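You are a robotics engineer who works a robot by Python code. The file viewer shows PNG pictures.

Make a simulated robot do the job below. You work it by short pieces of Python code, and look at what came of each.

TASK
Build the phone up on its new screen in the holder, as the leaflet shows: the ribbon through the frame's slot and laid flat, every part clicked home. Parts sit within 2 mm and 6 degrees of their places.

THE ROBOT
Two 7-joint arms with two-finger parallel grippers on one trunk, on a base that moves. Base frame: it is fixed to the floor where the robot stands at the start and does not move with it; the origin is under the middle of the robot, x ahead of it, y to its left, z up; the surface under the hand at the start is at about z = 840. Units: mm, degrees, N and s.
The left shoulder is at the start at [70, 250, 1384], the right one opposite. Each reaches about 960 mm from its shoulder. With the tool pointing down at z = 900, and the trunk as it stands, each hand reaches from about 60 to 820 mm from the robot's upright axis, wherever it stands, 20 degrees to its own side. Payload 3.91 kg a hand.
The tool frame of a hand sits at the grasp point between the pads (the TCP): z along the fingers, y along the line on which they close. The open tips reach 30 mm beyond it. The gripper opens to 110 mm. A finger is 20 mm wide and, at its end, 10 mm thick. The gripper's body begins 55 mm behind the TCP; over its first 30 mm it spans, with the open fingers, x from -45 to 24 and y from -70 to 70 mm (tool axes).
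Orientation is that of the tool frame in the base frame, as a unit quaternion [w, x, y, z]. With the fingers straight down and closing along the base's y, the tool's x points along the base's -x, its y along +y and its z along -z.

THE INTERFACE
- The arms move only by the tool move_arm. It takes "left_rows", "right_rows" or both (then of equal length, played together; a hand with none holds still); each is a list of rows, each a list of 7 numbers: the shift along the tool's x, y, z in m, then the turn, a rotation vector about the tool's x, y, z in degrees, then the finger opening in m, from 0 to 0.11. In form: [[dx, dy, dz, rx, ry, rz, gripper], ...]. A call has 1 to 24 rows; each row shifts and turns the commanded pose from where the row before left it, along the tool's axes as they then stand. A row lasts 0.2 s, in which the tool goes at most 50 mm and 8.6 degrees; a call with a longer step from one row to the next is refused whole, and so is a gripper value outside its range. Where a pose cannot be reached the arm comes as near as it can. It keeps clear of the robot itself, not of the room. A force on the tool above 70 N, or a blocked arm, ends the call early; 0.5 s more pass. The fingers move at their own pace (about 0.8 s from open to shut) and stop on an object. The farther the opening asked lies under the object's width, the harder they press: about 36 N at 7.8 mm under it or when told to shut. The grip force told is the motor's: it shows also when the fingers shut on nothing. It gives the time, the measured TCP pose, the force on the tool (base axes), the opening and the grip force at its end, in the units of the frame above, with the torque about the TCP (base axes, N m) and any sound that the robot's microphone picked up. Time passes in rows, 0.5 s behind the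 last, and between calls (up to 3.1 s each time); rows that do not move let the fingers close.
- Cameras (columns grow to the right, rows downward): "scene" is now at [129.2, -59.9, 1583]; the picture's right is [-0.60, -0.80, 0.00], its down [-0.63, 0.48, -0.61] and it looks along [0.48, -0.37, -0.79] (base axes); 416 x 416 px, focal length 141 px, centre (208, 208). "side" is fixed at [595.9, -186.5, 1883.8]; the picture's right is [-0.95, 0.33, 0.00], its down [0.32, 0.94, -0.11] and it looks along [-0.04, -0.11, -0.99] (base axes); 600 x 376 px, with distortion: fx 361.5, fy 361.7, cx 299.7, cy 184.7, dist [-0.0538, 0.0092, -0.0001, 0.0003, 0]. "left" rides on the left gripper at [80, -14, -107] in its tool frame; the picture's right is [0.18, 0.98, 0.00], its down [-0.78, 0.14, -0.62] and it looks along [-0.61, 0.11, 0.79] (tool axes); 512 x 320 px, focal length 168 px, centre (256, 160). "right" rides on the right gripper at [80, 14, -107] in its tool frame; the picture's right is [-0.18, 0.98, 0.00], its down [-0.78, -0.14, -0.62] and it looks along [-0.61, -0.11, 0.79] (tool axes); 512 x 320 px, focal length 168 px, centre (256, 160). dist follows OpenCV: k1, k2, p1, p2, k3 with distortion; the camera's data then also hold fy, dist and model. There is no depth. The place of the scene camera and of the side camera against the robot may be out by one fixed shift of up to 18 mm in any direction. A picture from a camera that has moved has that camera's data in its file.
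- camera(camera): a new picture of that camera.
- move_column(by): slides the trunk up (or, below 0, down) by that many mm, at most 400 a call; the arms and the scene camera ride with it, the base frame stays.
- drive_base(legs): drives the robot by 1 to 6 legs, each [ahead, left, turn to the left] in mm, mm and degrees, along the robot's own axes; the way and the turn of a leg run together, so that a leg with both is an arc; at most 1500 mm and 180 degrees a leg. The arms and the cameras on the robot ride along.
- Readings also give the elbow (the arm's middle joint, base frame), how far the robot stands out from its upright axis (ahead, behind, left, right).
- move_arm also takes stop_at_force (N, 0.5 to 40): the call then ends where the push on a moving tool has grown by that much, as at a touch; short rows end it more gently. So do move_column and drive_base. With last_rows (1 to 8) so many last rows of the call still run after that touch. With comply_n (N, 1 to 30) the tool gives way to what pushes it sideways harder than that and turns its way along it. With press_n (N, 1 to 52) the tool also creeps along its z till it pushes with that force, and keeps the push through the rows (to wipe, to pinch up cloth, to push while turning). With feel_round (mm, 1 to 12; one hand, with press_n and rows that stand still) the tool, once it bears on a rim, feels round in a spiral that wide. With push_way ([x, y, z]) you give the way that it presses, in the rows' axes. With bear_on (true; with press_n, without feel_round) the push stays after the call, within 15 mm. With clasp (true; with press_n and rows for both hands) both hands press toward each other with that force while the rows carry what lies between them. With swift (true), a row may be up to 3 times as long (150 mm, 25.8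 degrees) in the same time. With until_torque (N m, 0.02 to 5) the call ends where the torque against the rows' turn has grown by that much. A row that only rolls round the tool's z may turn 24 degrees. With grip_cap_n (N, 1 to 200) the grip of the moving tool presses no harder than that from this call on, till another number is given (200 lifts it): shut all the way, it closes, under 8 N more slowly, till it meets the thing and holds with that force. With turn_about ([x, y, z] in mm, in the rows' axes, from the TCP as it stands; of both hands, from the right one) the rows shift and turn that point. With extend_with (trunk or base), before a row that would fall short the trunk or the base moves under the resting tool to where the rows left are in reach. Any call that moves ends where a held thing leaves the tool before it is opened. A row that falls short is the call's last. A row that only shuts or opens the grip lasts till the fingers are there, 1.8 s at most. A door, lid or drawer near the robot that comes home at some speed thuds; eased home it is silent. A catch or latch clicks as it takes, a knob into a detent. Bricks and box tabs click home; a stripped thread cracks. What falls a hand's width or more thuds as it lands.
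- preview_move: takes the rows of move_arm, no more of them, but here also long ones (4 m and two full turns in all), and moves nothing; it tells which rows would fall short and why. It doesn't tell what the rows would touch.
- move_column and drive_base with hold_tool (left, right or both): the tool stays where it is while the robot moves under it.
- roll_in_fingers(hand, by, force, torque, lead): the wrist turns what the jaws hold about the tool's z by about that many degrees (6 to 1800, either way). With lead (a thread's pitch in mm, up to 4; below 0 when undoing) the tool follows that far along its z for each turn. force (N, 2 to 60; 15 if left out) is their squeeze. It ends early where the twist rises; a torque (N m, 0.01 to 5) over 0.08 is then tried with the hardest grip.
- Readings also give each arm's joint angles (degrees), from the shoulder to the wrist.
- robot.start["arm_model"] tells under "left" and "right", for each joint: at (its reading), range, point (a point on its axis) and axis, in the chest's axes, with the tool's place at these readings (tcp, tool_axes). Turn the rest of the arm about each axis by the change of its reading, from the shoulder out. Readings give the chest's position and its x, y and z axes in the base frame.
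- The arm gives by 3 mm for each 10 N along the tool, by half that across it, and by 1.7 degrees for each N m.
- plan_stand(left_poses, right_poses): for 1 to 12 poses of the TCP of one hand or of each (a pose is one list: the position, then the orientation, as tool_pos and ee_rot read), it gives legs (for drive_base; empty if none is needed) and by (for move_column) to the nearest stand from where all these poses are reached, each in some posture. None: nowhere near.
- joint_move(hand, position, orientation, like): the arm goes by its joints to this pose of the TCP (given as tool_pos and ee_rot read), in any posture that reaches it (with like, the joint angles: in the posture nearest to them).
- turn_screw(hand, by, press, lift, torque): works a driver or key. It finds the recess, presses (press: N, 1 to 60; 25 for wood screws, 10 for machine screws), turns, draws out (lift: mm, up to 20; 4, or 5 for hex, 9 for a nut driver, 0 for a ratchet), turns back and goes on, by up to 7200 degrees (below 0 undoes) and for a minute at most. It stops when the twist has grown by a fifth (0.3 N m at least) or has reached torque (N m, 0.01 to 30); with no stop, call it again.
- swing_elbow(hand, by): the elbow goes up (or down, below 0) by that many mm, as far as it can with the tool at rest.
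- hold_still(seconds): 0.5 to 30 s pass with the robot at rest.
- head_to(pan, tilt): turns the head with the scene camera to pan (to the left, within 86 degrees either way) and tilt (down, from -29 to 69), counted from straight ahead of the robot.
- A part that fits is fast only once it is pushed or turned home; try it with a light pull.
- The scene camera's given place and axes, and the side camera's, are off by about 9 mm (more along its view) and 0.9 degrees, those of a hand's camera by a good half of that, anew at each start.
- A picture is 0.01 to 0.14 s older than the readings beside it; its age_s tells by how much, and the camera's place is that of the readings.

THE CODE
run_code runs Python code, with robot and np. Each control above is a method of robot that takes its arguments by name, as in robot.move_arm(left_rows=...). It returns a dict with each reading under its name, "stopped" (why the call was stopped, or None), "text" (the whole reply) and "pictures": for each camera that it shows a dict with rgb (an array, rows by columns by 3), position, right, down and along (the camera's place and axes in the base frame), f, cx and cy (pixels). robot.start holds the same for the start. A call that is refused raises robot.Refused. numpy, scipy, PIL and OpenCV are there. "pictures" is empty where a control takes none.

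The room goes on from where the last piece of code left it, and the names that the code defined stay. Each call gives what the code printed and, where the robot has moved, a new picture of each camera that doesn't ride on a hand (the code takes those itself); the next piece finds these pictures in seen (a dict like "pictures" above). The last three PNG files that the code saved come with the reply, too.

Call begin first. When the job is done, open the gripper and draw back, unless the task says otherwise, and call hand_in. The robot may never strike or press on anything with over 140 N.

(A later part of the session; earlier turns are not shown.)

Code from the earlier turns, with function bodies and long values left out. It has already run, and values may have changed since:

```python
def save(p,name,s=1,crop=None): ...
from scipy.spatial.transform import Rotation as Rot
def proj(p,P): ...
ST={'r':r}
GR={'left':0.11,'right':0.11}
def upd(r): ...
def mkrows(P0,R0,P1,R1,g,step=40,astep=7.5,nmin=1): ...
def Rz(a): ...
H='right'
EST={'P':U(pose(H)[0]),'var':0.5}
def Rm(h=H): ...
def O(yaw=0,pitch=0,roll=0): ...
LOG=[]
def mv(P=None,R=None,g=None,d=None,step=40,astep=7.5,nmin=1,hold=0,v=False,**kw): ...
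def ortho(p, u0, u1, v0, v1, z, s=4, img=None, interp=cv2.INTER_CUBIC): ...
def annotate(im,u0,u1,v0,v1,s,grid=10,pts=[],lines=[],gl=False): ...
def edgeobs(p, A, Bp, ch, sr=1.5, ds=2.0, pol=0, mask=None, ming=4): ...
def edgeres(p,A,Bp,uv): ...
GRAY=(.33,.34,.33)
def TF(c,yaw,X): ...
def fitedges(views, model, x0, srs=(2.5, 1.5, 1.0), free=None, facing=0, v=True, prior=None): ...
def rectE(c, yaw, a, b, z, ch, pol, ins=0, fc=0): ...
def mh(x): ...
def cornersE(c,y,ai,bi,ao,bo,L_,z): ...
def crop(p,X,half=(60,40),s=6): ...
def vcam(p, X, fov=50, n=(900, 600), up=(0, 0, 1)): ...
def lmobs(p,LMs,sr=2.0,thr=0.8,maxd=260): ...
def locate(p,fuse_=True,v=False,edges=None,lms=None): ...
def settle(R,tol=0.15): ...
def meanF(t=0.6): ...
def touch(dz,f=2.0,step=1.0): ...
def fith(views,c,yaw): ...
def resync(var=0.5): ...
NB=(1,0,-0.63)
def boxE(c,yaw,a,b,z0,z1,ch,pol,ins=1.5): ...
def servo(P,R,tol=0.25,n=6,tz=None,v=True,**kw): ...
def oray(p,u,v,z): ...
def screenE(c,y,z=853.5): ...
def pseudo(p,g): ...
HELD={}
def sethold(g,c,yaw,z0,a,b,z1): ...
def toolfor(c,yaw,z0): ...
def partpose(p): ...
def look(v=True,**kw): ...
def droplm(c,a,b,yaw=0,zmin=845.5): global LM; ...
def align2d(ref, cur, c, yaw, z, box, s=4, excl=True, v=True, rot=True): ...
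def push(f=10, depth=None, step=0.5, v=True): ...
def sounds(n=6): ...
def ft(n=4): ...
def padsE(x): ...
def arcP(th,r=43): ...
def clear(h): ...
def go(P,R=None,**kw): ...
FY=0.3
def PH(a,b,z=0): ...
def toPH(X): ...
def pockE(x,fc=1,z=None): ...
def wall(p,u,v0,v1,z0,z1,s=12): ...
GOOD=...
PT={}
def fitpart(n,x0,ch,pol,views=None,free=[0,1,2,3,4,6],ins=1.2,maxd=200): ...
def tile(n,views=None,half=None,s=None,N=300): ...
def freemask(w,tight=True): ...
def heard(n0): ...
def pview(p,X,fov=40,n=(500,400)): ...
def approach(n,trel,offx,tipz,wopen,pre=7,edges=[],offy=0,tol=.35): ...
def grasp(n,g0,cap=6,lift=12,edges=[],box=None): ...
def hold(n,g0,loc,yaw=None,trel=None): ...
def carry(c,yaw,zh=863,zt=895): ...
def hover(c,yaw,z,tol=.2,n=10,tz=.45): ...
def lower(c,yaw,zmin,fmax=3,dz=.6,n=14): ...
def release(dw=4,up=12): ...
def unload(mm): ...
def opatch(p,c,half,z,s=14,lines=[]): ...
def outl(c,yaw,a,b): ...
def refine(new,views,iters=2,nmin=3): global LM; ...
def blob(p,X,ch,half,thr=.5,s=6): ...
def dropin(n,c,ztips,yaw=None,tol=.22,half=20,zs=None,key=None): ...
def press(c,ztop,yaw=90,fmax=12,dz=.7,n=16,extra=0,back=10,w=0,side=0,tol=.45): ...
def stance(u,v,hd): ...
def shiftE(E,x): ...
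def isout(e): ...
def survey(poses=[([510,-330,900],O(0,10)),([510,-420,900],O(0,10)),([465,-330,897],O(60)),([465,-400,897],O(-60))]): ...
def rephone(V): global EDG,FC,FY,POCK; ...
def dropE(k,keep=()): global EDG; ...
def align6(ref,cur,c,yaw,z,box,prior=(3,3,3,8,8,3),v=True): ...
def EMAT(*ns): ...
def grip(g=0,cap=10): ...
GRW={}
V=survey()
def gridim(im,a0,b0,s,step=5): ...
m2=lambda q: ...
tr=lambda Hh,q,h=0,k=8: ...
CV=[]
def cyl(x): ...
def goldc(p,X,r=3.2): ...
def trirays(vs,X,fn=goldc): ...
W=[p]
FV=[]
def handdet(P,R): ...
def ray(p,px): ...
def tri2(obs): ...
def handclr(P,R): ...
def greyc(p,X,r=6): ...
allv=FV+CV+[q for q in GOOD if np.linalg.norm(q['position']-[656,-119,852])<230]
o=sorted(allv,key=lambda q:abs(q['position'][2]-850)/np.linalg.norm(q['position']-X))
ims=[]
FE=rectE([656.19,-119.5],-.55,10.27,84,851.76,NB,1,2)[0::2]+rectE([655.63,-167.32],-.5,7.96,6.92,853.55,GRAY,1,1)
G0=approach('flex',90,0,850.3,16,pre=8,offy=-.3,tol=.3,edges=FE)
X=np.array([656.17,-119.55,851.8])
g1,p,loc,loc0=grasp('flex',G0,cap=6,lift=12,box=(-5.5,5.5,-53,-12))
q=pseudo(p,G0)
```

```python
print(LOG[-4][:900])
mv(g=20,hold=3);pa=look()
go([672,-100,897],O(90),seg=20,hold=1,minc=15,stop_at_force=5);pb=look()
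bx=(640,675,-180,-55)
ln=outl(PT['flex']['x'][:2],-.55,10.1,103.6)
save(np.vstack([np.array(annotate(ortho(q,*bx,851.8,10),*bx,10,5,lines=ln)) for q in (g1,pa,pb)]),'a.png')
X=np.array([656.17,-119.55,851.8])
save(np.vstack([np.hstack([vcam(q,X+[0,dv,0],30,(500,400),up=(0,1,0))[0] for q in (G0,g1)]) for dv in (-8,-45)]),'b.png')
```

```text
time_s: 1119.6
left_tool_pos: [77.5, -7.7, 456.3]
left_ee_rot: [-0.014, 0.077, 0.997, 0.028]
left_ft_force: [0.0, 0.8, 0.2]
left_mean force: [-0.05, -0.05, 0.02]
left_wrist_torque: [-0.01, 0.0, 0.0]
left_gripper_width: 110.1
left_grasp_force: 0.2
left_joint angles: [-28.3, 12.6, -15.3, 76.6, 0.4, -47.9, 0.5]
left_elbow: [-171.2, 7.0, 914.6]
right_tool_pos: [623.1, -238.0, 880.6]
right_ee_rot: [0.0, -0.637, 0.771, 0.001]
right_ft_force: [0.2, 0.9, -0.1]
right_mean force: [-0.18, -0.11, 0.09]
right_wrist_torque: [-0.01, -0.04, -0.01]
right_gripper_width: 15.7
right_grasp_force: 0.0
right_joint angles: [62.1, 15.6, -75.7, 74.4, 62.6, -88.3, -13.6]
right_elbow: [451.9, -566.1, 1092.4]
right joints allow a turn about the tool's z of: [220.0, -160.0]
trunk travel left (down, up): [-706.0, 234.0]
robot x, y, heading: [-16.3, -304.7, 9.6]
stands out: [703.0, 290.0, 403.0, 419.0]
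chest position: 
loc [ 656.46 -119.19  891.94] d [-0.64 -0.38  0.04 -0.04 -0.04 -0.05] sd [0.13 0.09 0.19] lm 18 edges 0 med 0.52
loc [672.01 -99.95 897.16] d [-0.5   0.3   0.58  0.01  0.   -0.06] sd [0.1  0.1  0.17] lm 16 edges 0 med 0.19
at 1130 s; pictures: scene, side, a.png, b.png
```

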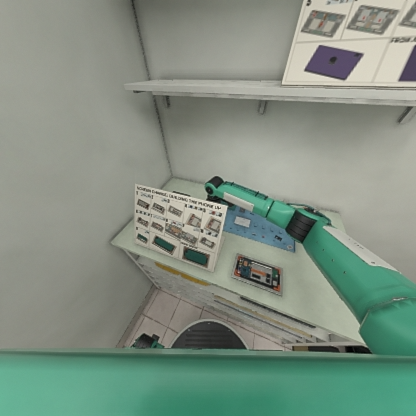

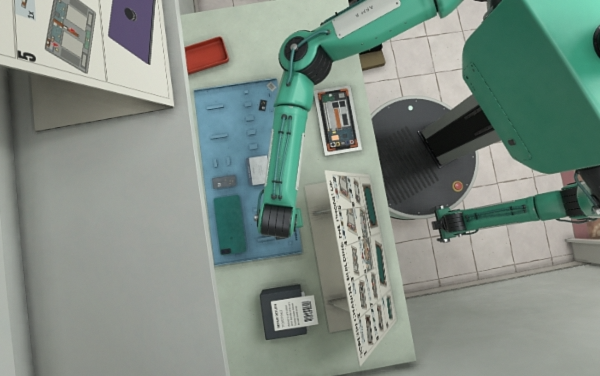

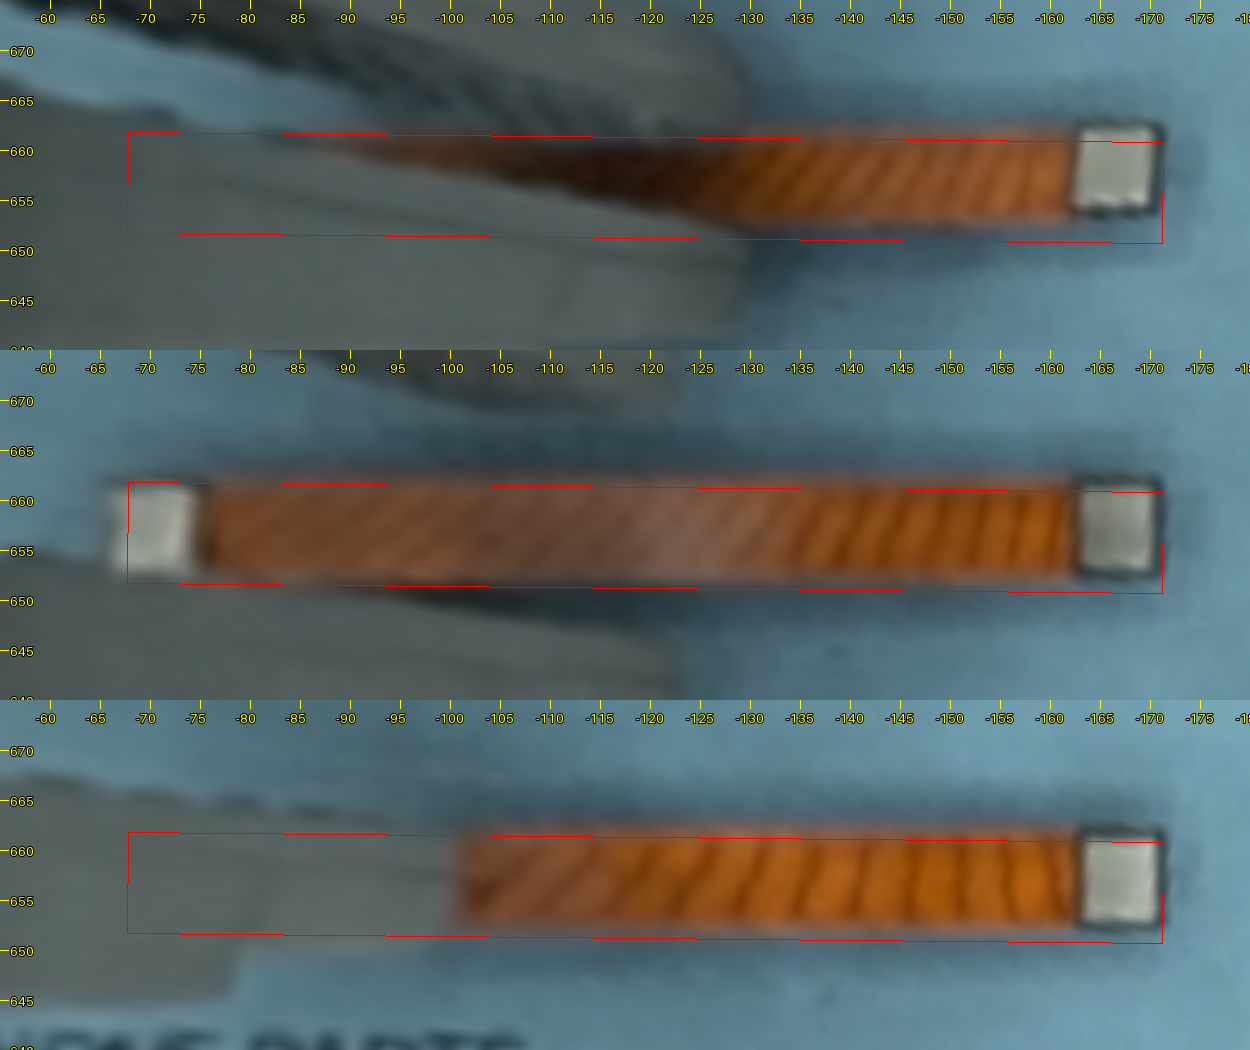

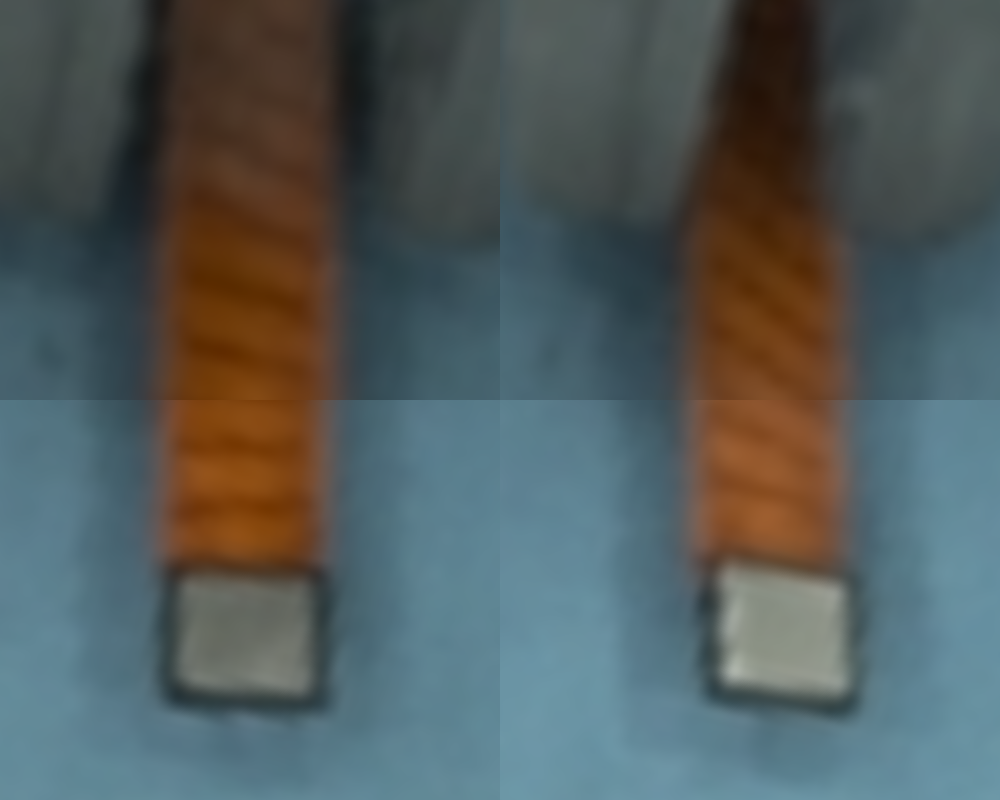

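```python
go([690,-140,897],O(90),seg=20,hold=1,minc=15,stop_at_force=5);pc=look()
NV=[pa,pb,pc]
xr=fitedges(NV,lambda x:rectE(x[:2],x[2],x[3],x[4],x[5],NB,1,2)[0::2],[657,-119.5,0,10.27,84,851.76],free=[0,2])
xc=fitedges(NV,lambda x:rectE(x[:2],xr[2],x[2],x[3],x[4],GRAY,1,1),[657,-167.2,7.96,6.92,853.55],srs=(1.5,1.,1.),free=[0,1])
PT['flex']['x']=np.array([xr[0],xc[1]+47.8,xr[2],10.1,103.6,851.4,851.85]);print(PT['flex']['x'])
FE=rectE(xr[:2],xr[2],10.27,84,851.76,NB,1,2)[0::2]+rectE(xc[:2],xr[2],7.96,6.92,853.55,GRAY,1,1)
G0=approach('flex',90,0,848.2,16,pre=8,offy=-.3,tol=.25,edges=FE)
print(G0['Pt'],G0['Praw'],ft(3),clear(H))
X=np.r_[PT['flex']['x'][:2],851.8]
save(np.hstack([pview(G0,X,40),pview(G0,X,130)]),'a.png')
```

```text
loc [ 689.88 -140.25  897.25] d [-0.32  0.01 -0.12 -0.04 -0.05 -0.06] sd [0.08 0.07 0.1 ] lm 33 edges 0 med 0.37
fit [ 656.94 -119.5     0.04   10.27   84.    851.76] med px 0.048 n [80, 86]
fit [ 656.95 -167.23    7.96    6.92  853.55] med px 0.092 n [6, 6, 6, 6]
[ 656.94 -119.43    0.04   10.1   103.6   851.4   851.85]
servo n 8 err [ 0.11  0.02 -0.36] ang [-0.01  0.16 -0.09] sd [0.07 0.07 0.16]
[ 657.47 -119.41  877.84] [ 656.76 -119.41  878.6 ] (array([ 0.14,  0.07, -0.01]), array([0.03, 0.02, 0.  ])) {'fore': np.float64(41.14020109218751), 'upper': np.float64(230.7540014480449), 'hand': np.float64(17.022472516389634), 'wall': np.float64(765.4919299242388), 'table': np.float64(185.0)}
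at 1141 s; pictures: scene, side, a.png
```

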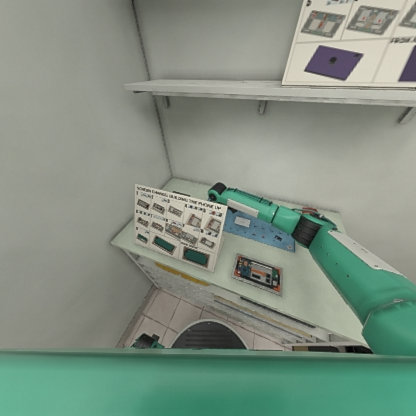

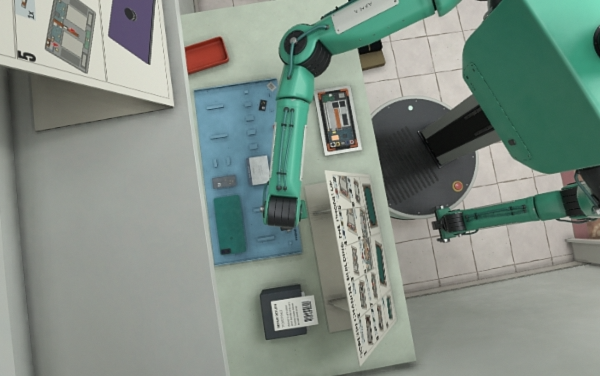

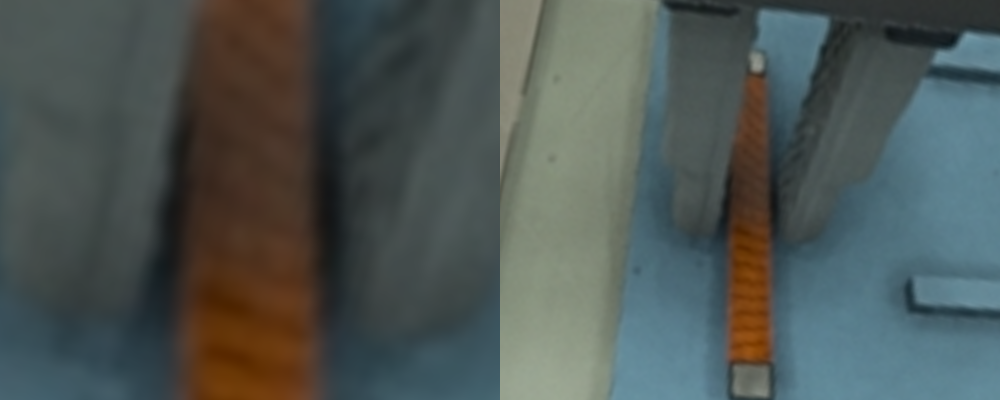

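```python
def ramp(w1,wc,cap=6,st=.2):
    w0=GR[H]*1000;ws=np.r_[np.arange(w0,wc,-1.2),np.arange(wc,w1-1e-6,-st)];assert len(ws)<=22,len(ws)
    r=upd(robot.move_arm(right_rows=[[0,0,0,0,0,0,float(w)/1000] for w in list(ws)+[ws[-1]]*2],grip_cap_n=cap));LOG.append(r['text']);GR[H]=float(ws[-1])/1000
    print('ramp',r['right_gripper_width'],r['right_grasp_force'],r['stopped']);return r
r=ramp(9.4,12.2)
g1=look(False)
save(np.vstack([np.hstack([vcam(q,X+[0,dv,0],30,(500,400),up=(0,1,0))[0] for q in (G0,pseudo(g1,G0))]) for dv in (-8,-45)]),'b.png')
x6=align6(G0,pseudo(g1,G0),X[:2],0,852,(-5,5,-52,-14))
```

```text
ramp 9.5 0.7 None
6dof [-0.95 -1.93  2.19 -4.13 16.52 -0.74] sd [0.11 0.25 0.37 0.66 0.71 0.32]
at 1151 s; pictures: scene, side, b.png
```

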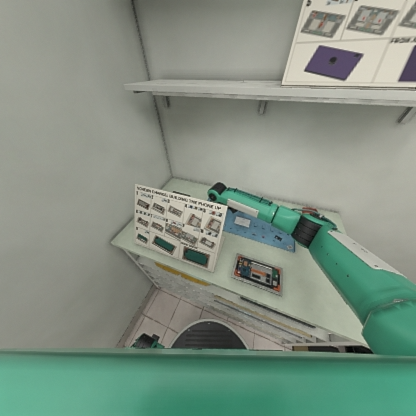

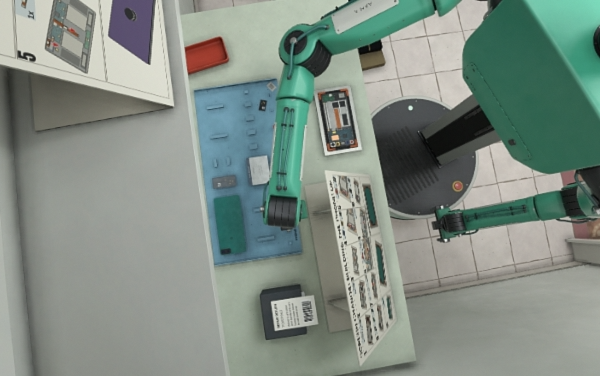

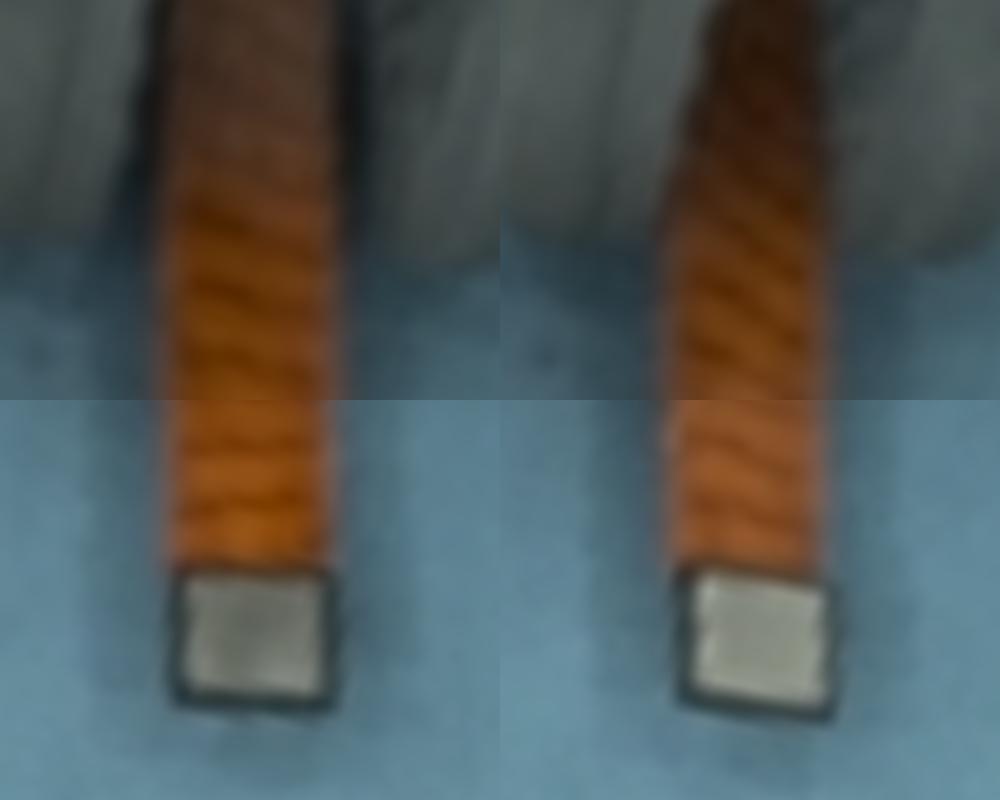

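```python
ws=np.r_[np.arange(9.6,12,.2),13,14.5,16]
r=upd(robot.move_arm(right_rows=[[0,0,0,0,0,0,float(w)/1000] for w in ws]));GR[H]=.016
mv(d=[0,0,17],step=3,hold=1);pa=look()
bx=(640,675,-180,-55)
ln=outl(PT['flex']['x'][:2],0.04,10.1,103.6)
save(np.array(annotate(ortho(pa,*bx,851.8,10),*bx,10,5,lines=ln)),'a.png')
def prev(ps):
    rows=[];P0=EST['P'].copy();R0=Rm()
    for P,R in ps:
        P=np.array(P,float);rows+=mkrows(P0,R0,P,R,GR[H],400,60,1);P0,R0=P,R
    t=robot.preview_move(right_rows=rows)['text'];print(len(rows),t[:700])
prev([([720,-200,900],O(90)),([720,-200,900],O(0)),([720,-200,900],O(-90)),([657,-162,881],O(-90)),([680,-330,925],O(-90)),([483,-422,925],O(-90)),([483,-422,888],O(-90))])
print([round(handclr(np.array([657,-162,z]),O(-90)),1) for z in (881,895,910)])
```

```text
loc [ 657.05 -119.2   895.5 ] d [-0.23  0.33  0.35 -0.03 -0.05 -0.05] sd [0.13 0.09 0.2 ] lm 18 edges 0 med 0.58
9 every row is in reach
[np.float64(27.9), np.float64(30.1), np.float64(32.6)]
at 1156 s; pictures: scene, side, a.png
```

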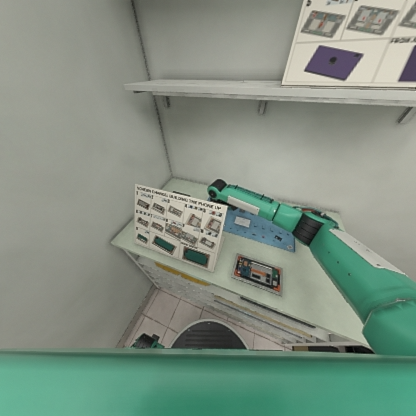

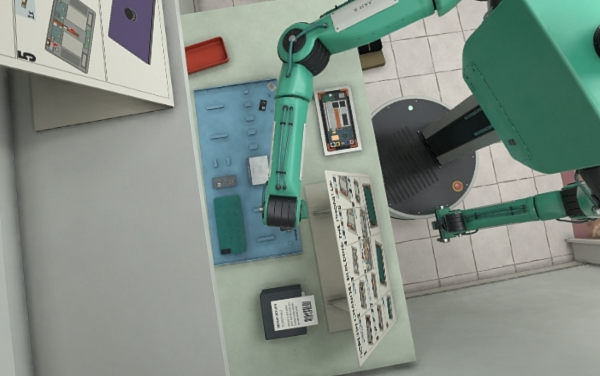

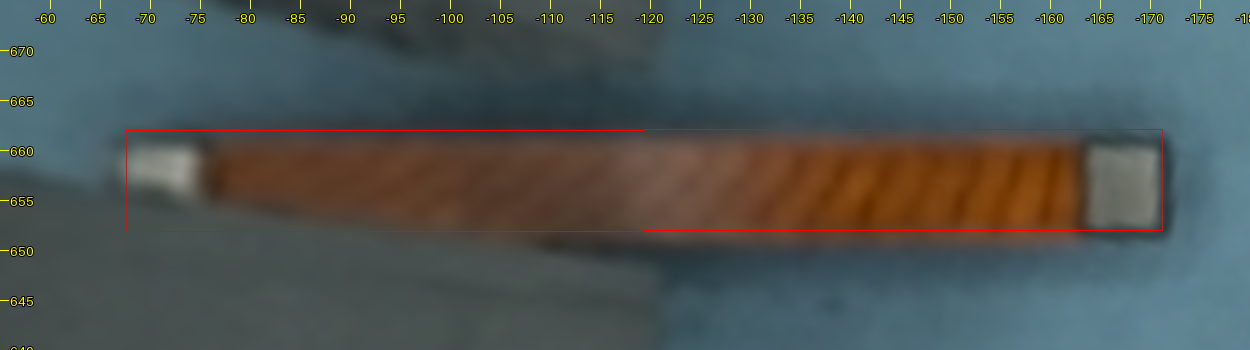

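```python
go([720,-200,905],O(90),seg=40,minc=15)
go([735,-230,905],O(0),seg=70,minc=20)
go([730,-200,905],O(-90),seg=45,minc=20,hold=1);print(ST['r']['right_joint angles'],{k:round(v) for k,v in clear(H).items()})
NV=[look()]
for P in ([690,-170,897],[662,-150,895],[660,-185,895]):
    go(P,O(-90),seg=20,hold=1,minc=20,stop_at_force=5);NV.append(look());print({k:round(v) for k,v in clear(H).items()})
NV.append(pa)
xr=fitedges(NV,lambda x:rectE(x[:2],x[2],x[3],x[4],x[5],NB,1,2)[0::2],[656.2,-119.5,0,10.27,84,851.76],free=[0,2])
xc=fitedges(NV,lambda x:rectE(x[:2],xr[2],x[2],x[3],x[4],GRAY,1,1),[656.2,-167.4,7.96,6.92,853.55],srs=(1.5,1.,1.),free=[0,1])
xl=fitedges(NV,lambda x:rectE(x[:2],xr[2],x[2],x[3],x[4],GRAY,1,1),[656.2,-71.8,7.96,6.92,853.55],srs=(1.5,1.,1.),free=[0,1])
save(np.vstack([np.array(annotate(ortho(q,*bx,851.8,10),*bx,10,5)) for q in NV[:3]]),'a.png')
```

```text
[51.3, 17.1, -48.3, 73.0, 45.6, -101.0, 147.3] {'fore': 109, 'upper': 257, 'hand': 111, 'wall': 791, 'table': 132}
loc [ 727.66 -200.14  904.46] d [-1.81 -0.45 -0.56 -0.03  0.   -0.03] sd [0.12 0.1  0.16] lm 17 edges 0 med 0.24
loc [ 690.23 -170.48  897.45] d [-0.42 -0.87  0.14 -0.03 -0.02 -0.03] sd [0.1  0.08 0.12] lm 27 edges 0 med 0.21
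{'fore': 71, 'upper': 246, 'hand': 62, 'wall': 781, 'table': 127}
loc [ 661.73 -150.24  894.99] d [-0.28 -0.4   0.17 -0.   -0.01 -0.04] sd [0.09 0.07 0.14] lm 31 edges 0 med 0.22
{'fore': 44, 'upper': 234, 'hand': 28, 'wall': 769, 'table': 111}
loc [ 660.1  -184.53  894.96] d [-0.04 -0.24 -0.1   0.   -0.   -0.02] sd [0.08 0.07 0.11] lm 29 edges 0 med 0.22
{'fore': 56, 'upper': 267, 'hand': 51, 'wall': 802, 'table': 111}
fit [ 656.1  -119.5    -0.02   10.27   84.    851.76] med px 0.046 n [197, 169]
fit [ 656.   -167.95    7.96    6.92  853.55] med px 0.091 n [10, 9, 8, 9]
fit [656.04 -72.53   7.96   6.92 853.55] med px 0.046 n [4, 4, 4, 4]
at 1175 s; pictures: scene, side, a.png
```

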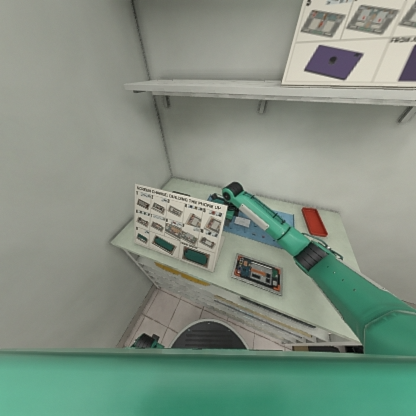

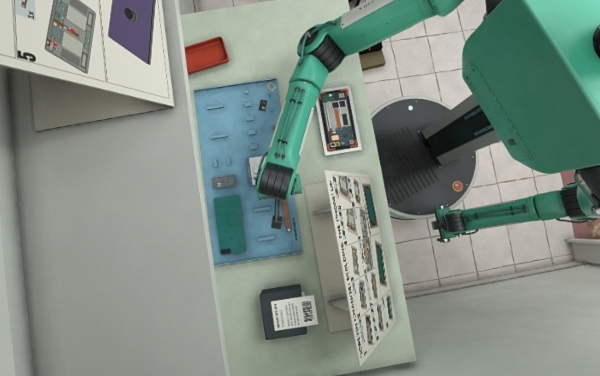

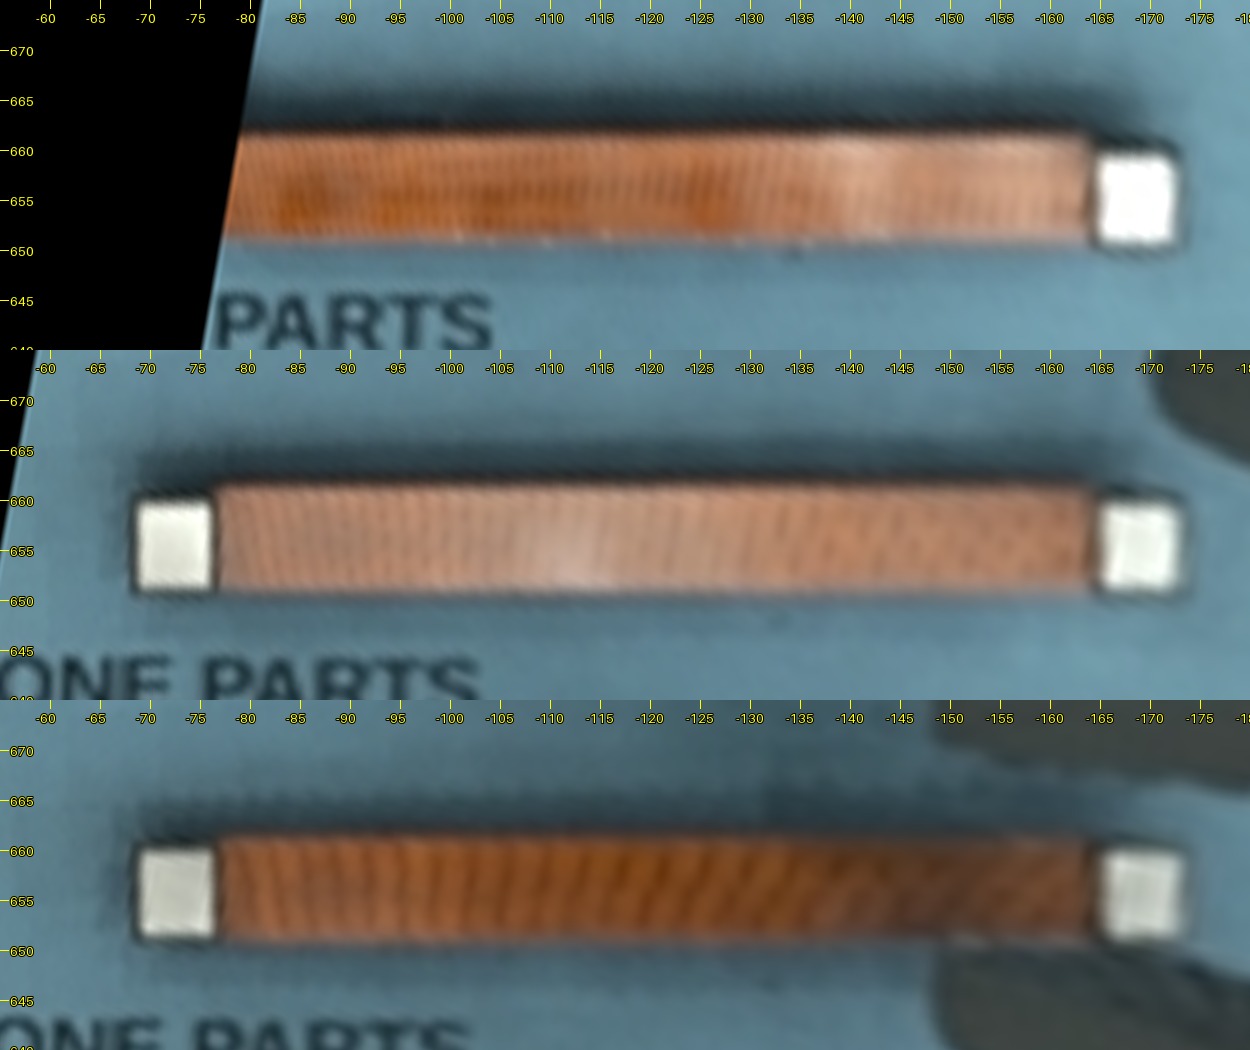

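```python
PT['flex']['x']=np.array([656.05,-120.24,-.02,10.1,104,851.4,851.85])
FE=rectE(xr[:2],xr[2],10.27,84,851.76,NB,1,2)[0::2]+rectE(xl[:2],xr[2],7.96,6.92,853.55,GRAY,1,1)
G0=approach('flex',-90,46.5,850.6,16,pre=8,offy=-.3,tol=.25,edges=FE)
print(G0['Pt'],G0['Praw'],ft(3),clear(H))
X=np.r_[PT['flex']['x'][:2],851.8]
r=ramp(8.6,12.0,cap=8,st=.25)
g1=look(False)
save(np.vstack([np.hstack([vcam(q,X+[0,dv,0],30,(500,400),up=(0,-1,0))[0] for q in (G0,pseudo(g1,G0))]) for dv in (-44,45)]),'b.png')
x6=align6(G0,pseudo(g1,G0),X[:2],0,852,(-5,5,-30,52))
```

```text
servo n 8 err [0.2  0.18 0.71] ang [ 0.09 -0.07  0.06] sd [0.07 0.05 0.14]
[ 655.81 -166.56  881.31] [ 656.72 -166.41  882.  ] (array([ 0.02, -0.16,  0.17]), array([-0.  , -0.03,  0.03])) {'fore': np.float64(50.573894739022705), 'upper': np.float64(252.09808705871046), 'hand': np.float64(31.56037198502723), 'wall': np.float64(786.9791195082249), 'table': np.float64(101.29999999999995)}
ramp 10.4 0.1 None
6dof [-0.08  0.66 -3.71  0.47  7.8  -0.07] sd [0.03 0.01 0.11 0.31 2.49 0.05]
at 1189 s; pictures: scene, side, b.png
```

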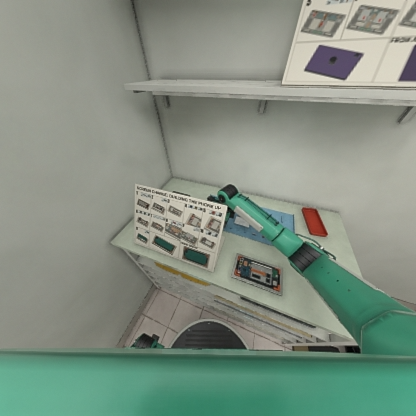

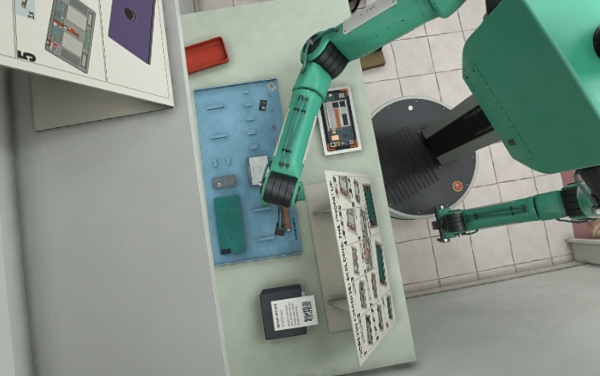

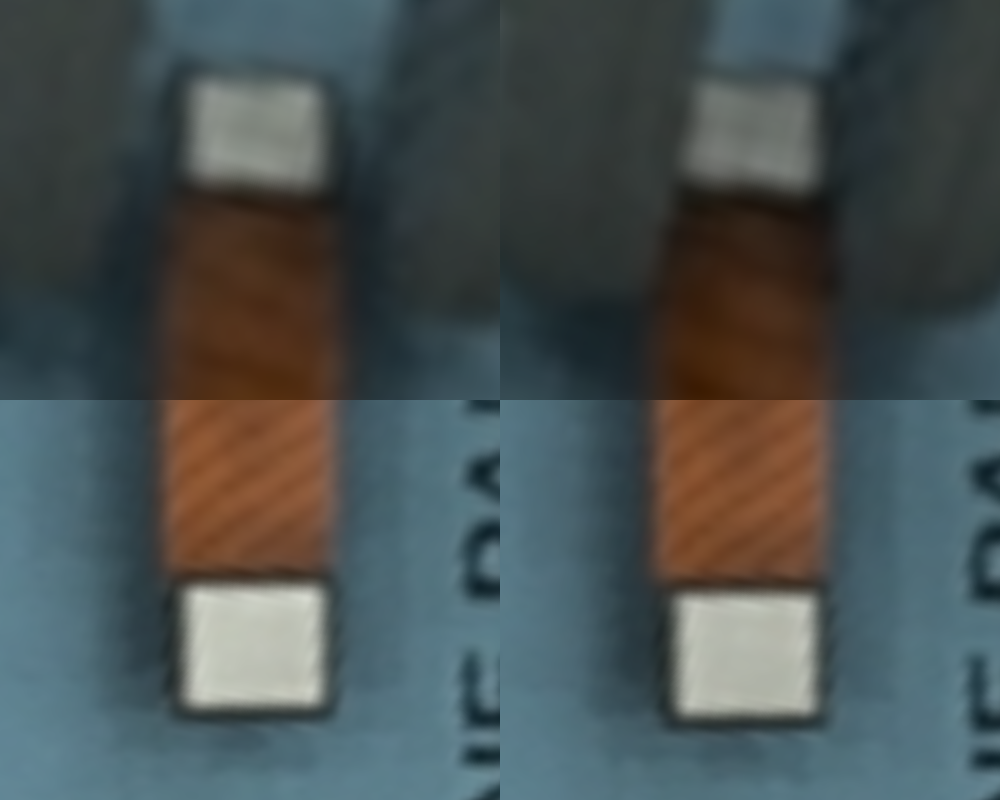

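```python
print(GR)
r=mv(hold=4,v=True);g1=look(edges=FE)
print(r['right_tool_pos'],r['right_joint angles'],r['right_elbow'])
save(np.vstack([np.hstack([vcam(q,X+[0,dv,0],30,(500,400),up=(0,-1,0))[0] for q in (G0,pseudo(g1,G0))]) for dv in (-44,45)]),'b.png')
```

```text
{'left': 0.11, 'right': 0.00875}
P [ 655.15 -166.85  880.84] F [-0.08 -0.12 -0.5 ] w 10.4 gf 0.0
loc [ 654.89 -166.88  880.65] d [-0.62 -0.82 -0.11  0.01 -0.04 -0.01] sd [0.07 0.05 0.13] lm 26 edges 6 med 0.62
[614.5, -283.7, 881.5] [45.8, 15.0, -50.7, 81.6, 43.0, -102.1, 156.6] [396.9, -580.1, 1007.5]
at 1190 s; pictures: scene, side, b.png
```

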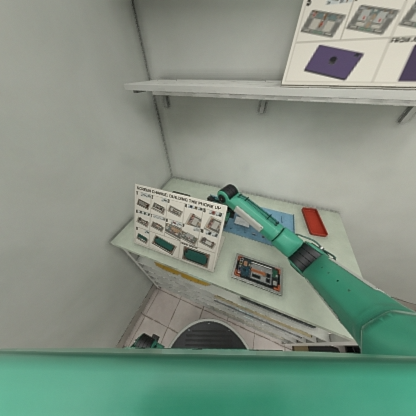

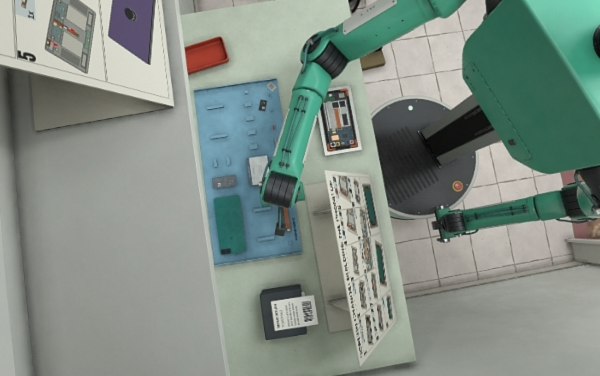

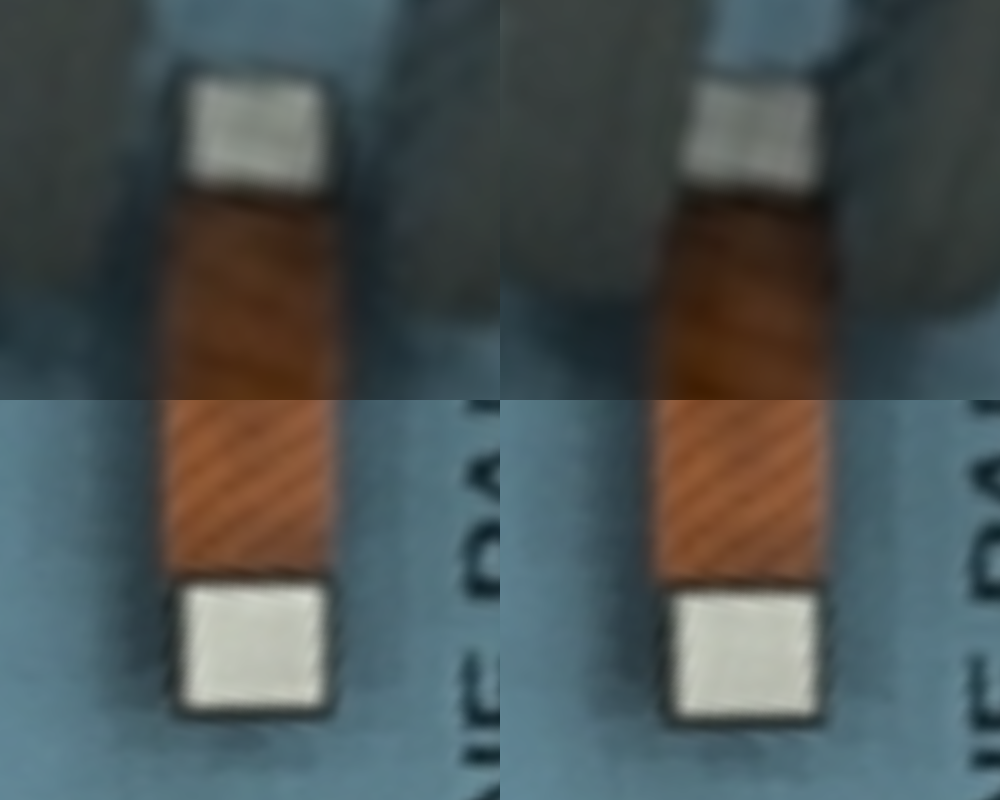

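```python
GR[H]=.0068
r=upd(robot.move_arm(right_rows=[[0,0,0,0,0,0,GR[H]]]*4,grip_cap_n=7));print(r['right_gripper_width'],r['right_grasp_force'])
g1=look(edges=[])
save(np.vstack([np.hstack([vcam(q,X+[0,dv,0],30,(500,400),up=(0,-1,0))[0] for q in (G0,pseudo(g1,G0))]) for dv in (-44,45)]),'b.png')
```

```text
9.9 6.1
loc [ 654.94 -166.61  880.8 ] d [-0.34 -0.62  0.16 -0.01  0.01 -0.04] sd [0.08 0.06 0.12] lm 26 edges 0 med 0.23
at 1191 s; pictures: scene, side, b.png
```

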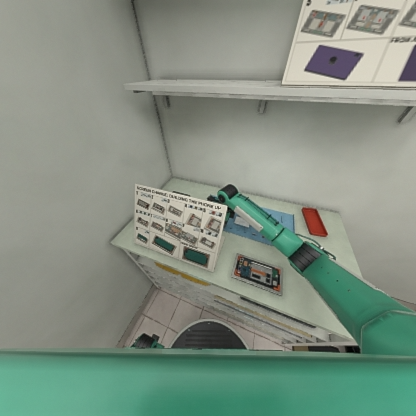

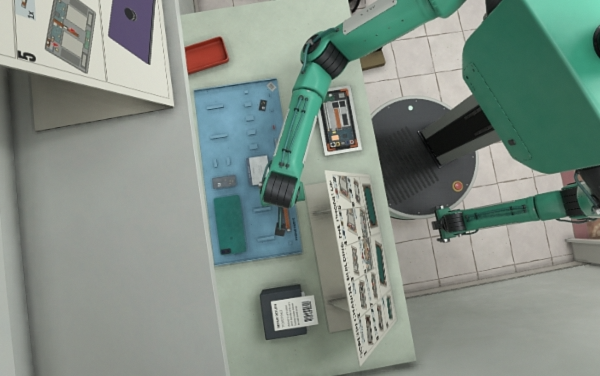

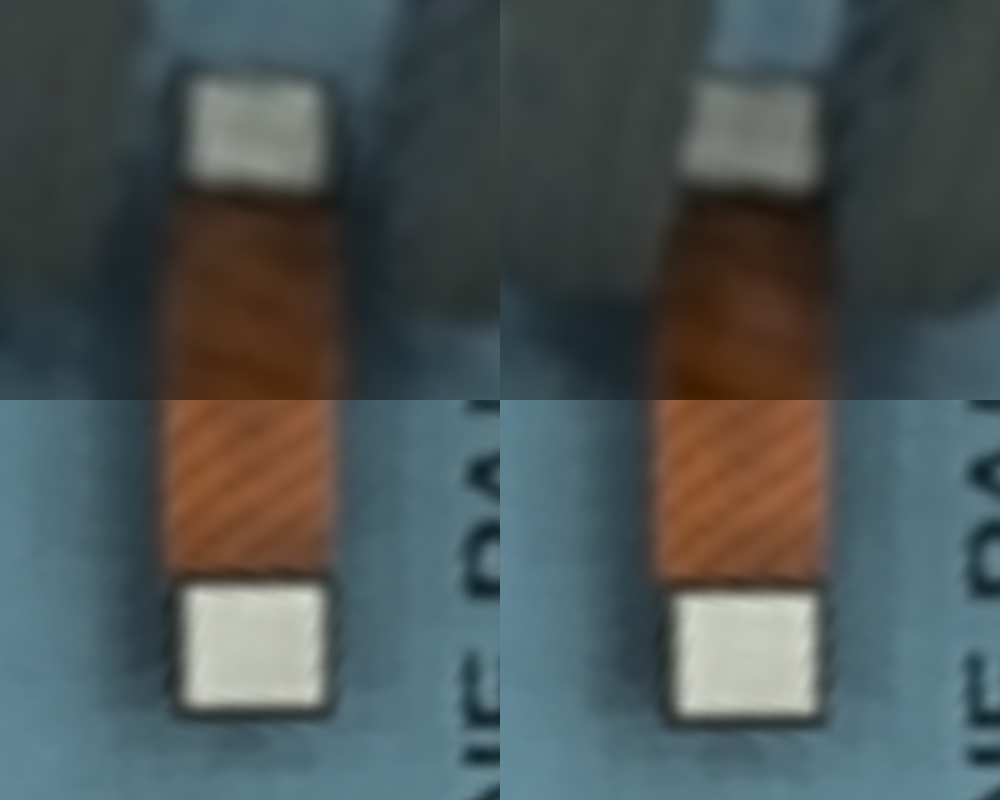

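```python
def flexE(x):
    # x: held connector centre u,v, yaw, pitch(deg, + = free end up), dz
    Rm_=Rz(x[2])@Rot.from_euler('x',x[3],degrees=True).as_matrix();o=np.array([x[0],x[1],851.4+x[4]])
    E=rectE([0,47.7],0,10.27,84,.36,NB,1,2)[0::2]+rectE([0,95.4],0,7.96,6.92,2.15,GRAY,1,1)+rectE([0,0],0,7.96,6.92,2.15,GRAY,1,1)[1::2]
    return [(o+Rm_@e[0],o+Rm_@e[1],*e[2:]) for e in E]
def flexfit(q,free=[0,1,2,3]):
    q=dict(q);q['mask']=np.ones_like(q['mask'])
    return fitedges([q],flexE,[655.3,-167.9,0,0,0],srs=(2.5,1.5,1.),free=free)
xg=flexfit(g1)
droplm([656,-120],8,100,0)
mv(d=[0,0,8],step=1.5,hold=2,v=True);p=look(False);xh=flexfit(pseudo(p,g1))
save(np.vstack([np.hstack([vcam(q,X+[0,dv,0],30,(500,400),up=(0,-1,0))[0] for q in (g1,pseudo(p,g1))]) for dv in (-44,45)]),'b.png')
```

```text
fit [ 655.75 -167.59   -0.66    0.66    0.  ] med px 0.027 n [40, 40, 2, 2, 2, 2, 2, 2]
P [ 654.96 -166.55  888.76] F [ 0.47 -0.32 -0.5 ] w 9.9 gf 5.9
fit [ 655.82 -167.59   -0.6     0.56    0.  ] med px 0.033 n [39, 39, 2, 2, 2, 2, 2, 2]
at 1192 s; pictures: scene, side, b.png
```

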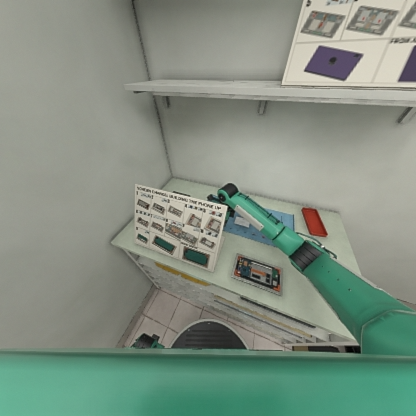

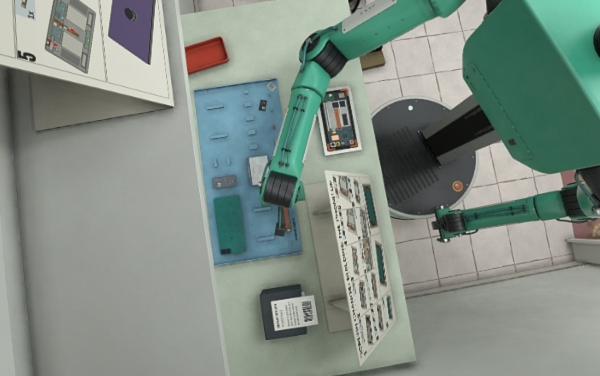

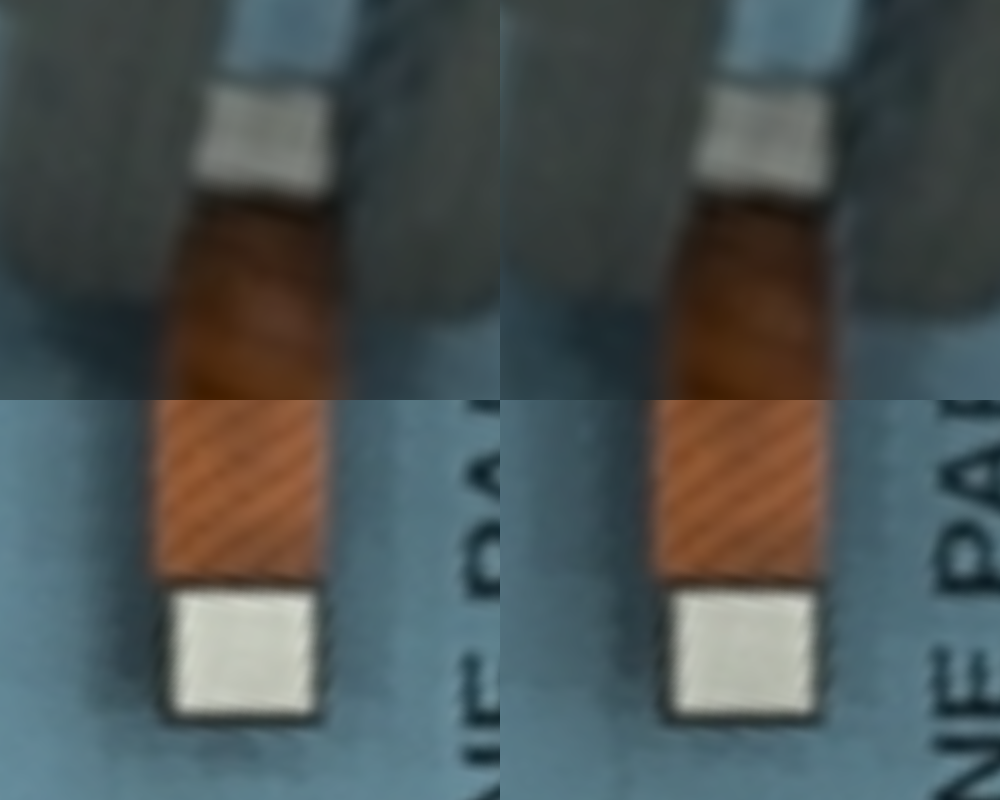

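```python
sethold(g1,[656.3,-119.9],-0.6,851.4,10.1,104,854);HELD['n']='flex'
mv(d=[0,0,25],step=5)
for P in ([680,-260,925],[660,-400,925],[570,-427,925],[484,-427,915]):
    go(P,seg=50,step=20,minc=25);print(EST['P'],ST['r']['right_joint angles'],{k:round(v) for k,v in clear(H).items()})
c=PH(17.2,-13.5)[:2]
P,R=toolfor(c,FY,866);go(P,R,step=6,hold=1);p=servo(P,R,.4,4,tz=.8)
print(partpose(p),c,ST['r']['right_joint angles'],{k:round(v) for k,v in clear(H).items()});xh=flexfit(pseudo(p,g1))
save(p['rgb'],'c.png')
```

```text
[ 680.21 -259.69  924.79] [45.3, 26.1, -45.8, 90.6, 48.8, -106.2, 153.2] {'fore': 101, 'upper': 320, 'hand': 77, 'wall': 860, 'table': 119}
[ 660.5  -400.19  925.27] [35.1, 43.9, -38.0, 104.3, 55.6, -104.1, 149.1] {'fore': 194, 'upper': 413, 'hand': 142, 'wall': 993, 'table': 130}
[ 570.04 -427.61  925.06] [24.9, 51.4, -35.7, 120.8, 57.3, -103.2, 157.8] {'fore': 195, 'upper': 437, 'hand': 126, 'wall': 1048, 'table': 134}
[ 484.28 -426.66  914.84] [16.6, 52.9, -36.9, 132.9, 53.2, -103.0, 166.8] {'fore': 196, 'upper': 444, 'hand': 121, 'wall': 1065, 'table': 129}
servo n 2 err [-0.21 -0.27 -0.24] ang [ 0.17 -0.2   0.29] sd [0.07 0.08 0.11]
(array([ 482.61, -380.  ,  865.86]), array([ 0.11, -0.34,  0.45])) [ 482.83 -379.79] [15.2, 53.5, -39.0, 131.6, 50.7, -99.5, 165.4] {'fore': 198, 'upper': 445, 'hand': 124, 'wall': 1066, 'table': 130}
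fit [ 655.87 -167.48   -0.4    -0.41    0.  ] med px 0.042 n [40, 40, 2, 2, 2, 2, 2, 2]
at 1206 s; pictures: scene, side, c.png
```

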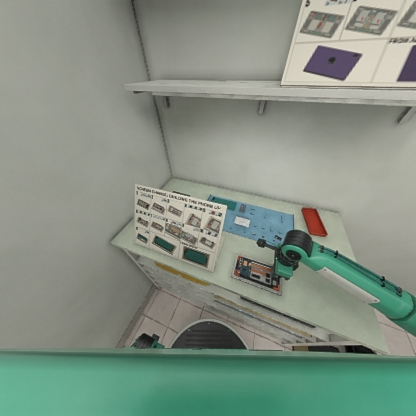

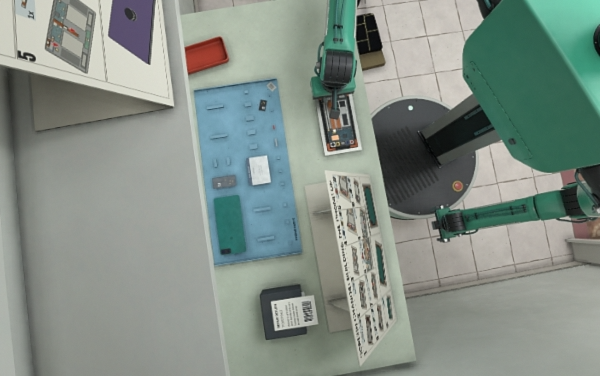

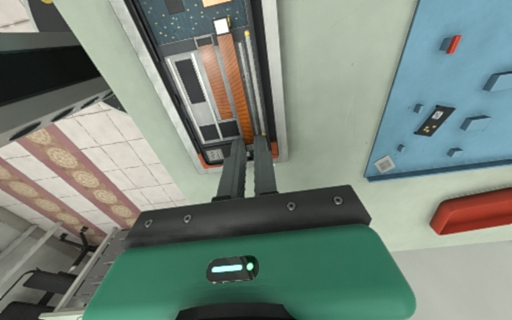

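```python
xg_=fitedges(V+W,lambda x:rectE(x[:2],FY,x[2],x[3],x[4],NB,1,1),[482.5,-330.3,10,5.5,856.5],srs=(1.5,1.,1.));print(toPH(xg_[:2]))
xn=fitedges(V+W,lambda x:rectE([x[0],-338.2],FY,x[1],5,x[2],GRAY,1,.2)[0::2],[482.7,10.4,855],srs=(1.5,1.,1.));print(toPH([xn[0],-338.2]))
def flexpose(p):
    q=dict(p);q['mask']=np.ones_like(q['mask']);cc_,rv=partpose(p);h=cc_-Rz(rv[2])@[0,47.7,0]
    x=fitedges([q],flexE,[h[0],h[1],rv[2],0,h[2]-851.4],srs=(2.,1.5,1.),free=[0,1,2,3])
    e0=x[:2];e1=e0+(Rz(x[2])@[0,95.4,0])[:2];print('held end',toPH(e0),'free end',toPH(e1),'free end z',851.4+x[4]+95.4*np.radians(x[3]));return x
sethold(g1,[655.85+47.7*np.radians(.45),-167.52+47.7],-0.45,851.4,10.1,104,854);HELD['n']='flex'
p=hover(c,FY,860.5,tol=.3,n=5);x=flexpose(p);print(p['Pt'][2]-30,ft(3))
bx=(468,500,-440,-320)
save(np.array(annotate(ortho(p,*bx,860.9,10),*bx,10,5,lines=outl(c,FY,10.1,104))),'a.png')
```

```text
fit [ 482.3  -330.21    9.56    5.23  856.07] med px 0.07 n [14, 20, 12, 20]
[16.87 36.09]
fit [482.78  10.02 855.23] med px 0.096 n [15, 12]
[17.32 28.09]
servo n 3 err [ 0.06 -0.07 -0.09] ang [-0.17 -0.07  0.12] sd [0.06 0.08 0.1 ]
part [ 482.95 -379.94  860.3 ] [-0.14 -0.21  0.29]
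fit [ 483.07 -427.62    0.24   -0.48    8.9 ] med px 0.062 n [40, 39, 2, 2, 2, 2, 2, 2]
held end [ 17.25 -61.33] free end [17.23 34.07] free end z 859.4974046817633
859.81115870144 (array([-0.06,  0.04,  0.18]), array([ 0.02, -0.02,  0.  ]))
at 1210 s; pictures: scene, side, a.png
```

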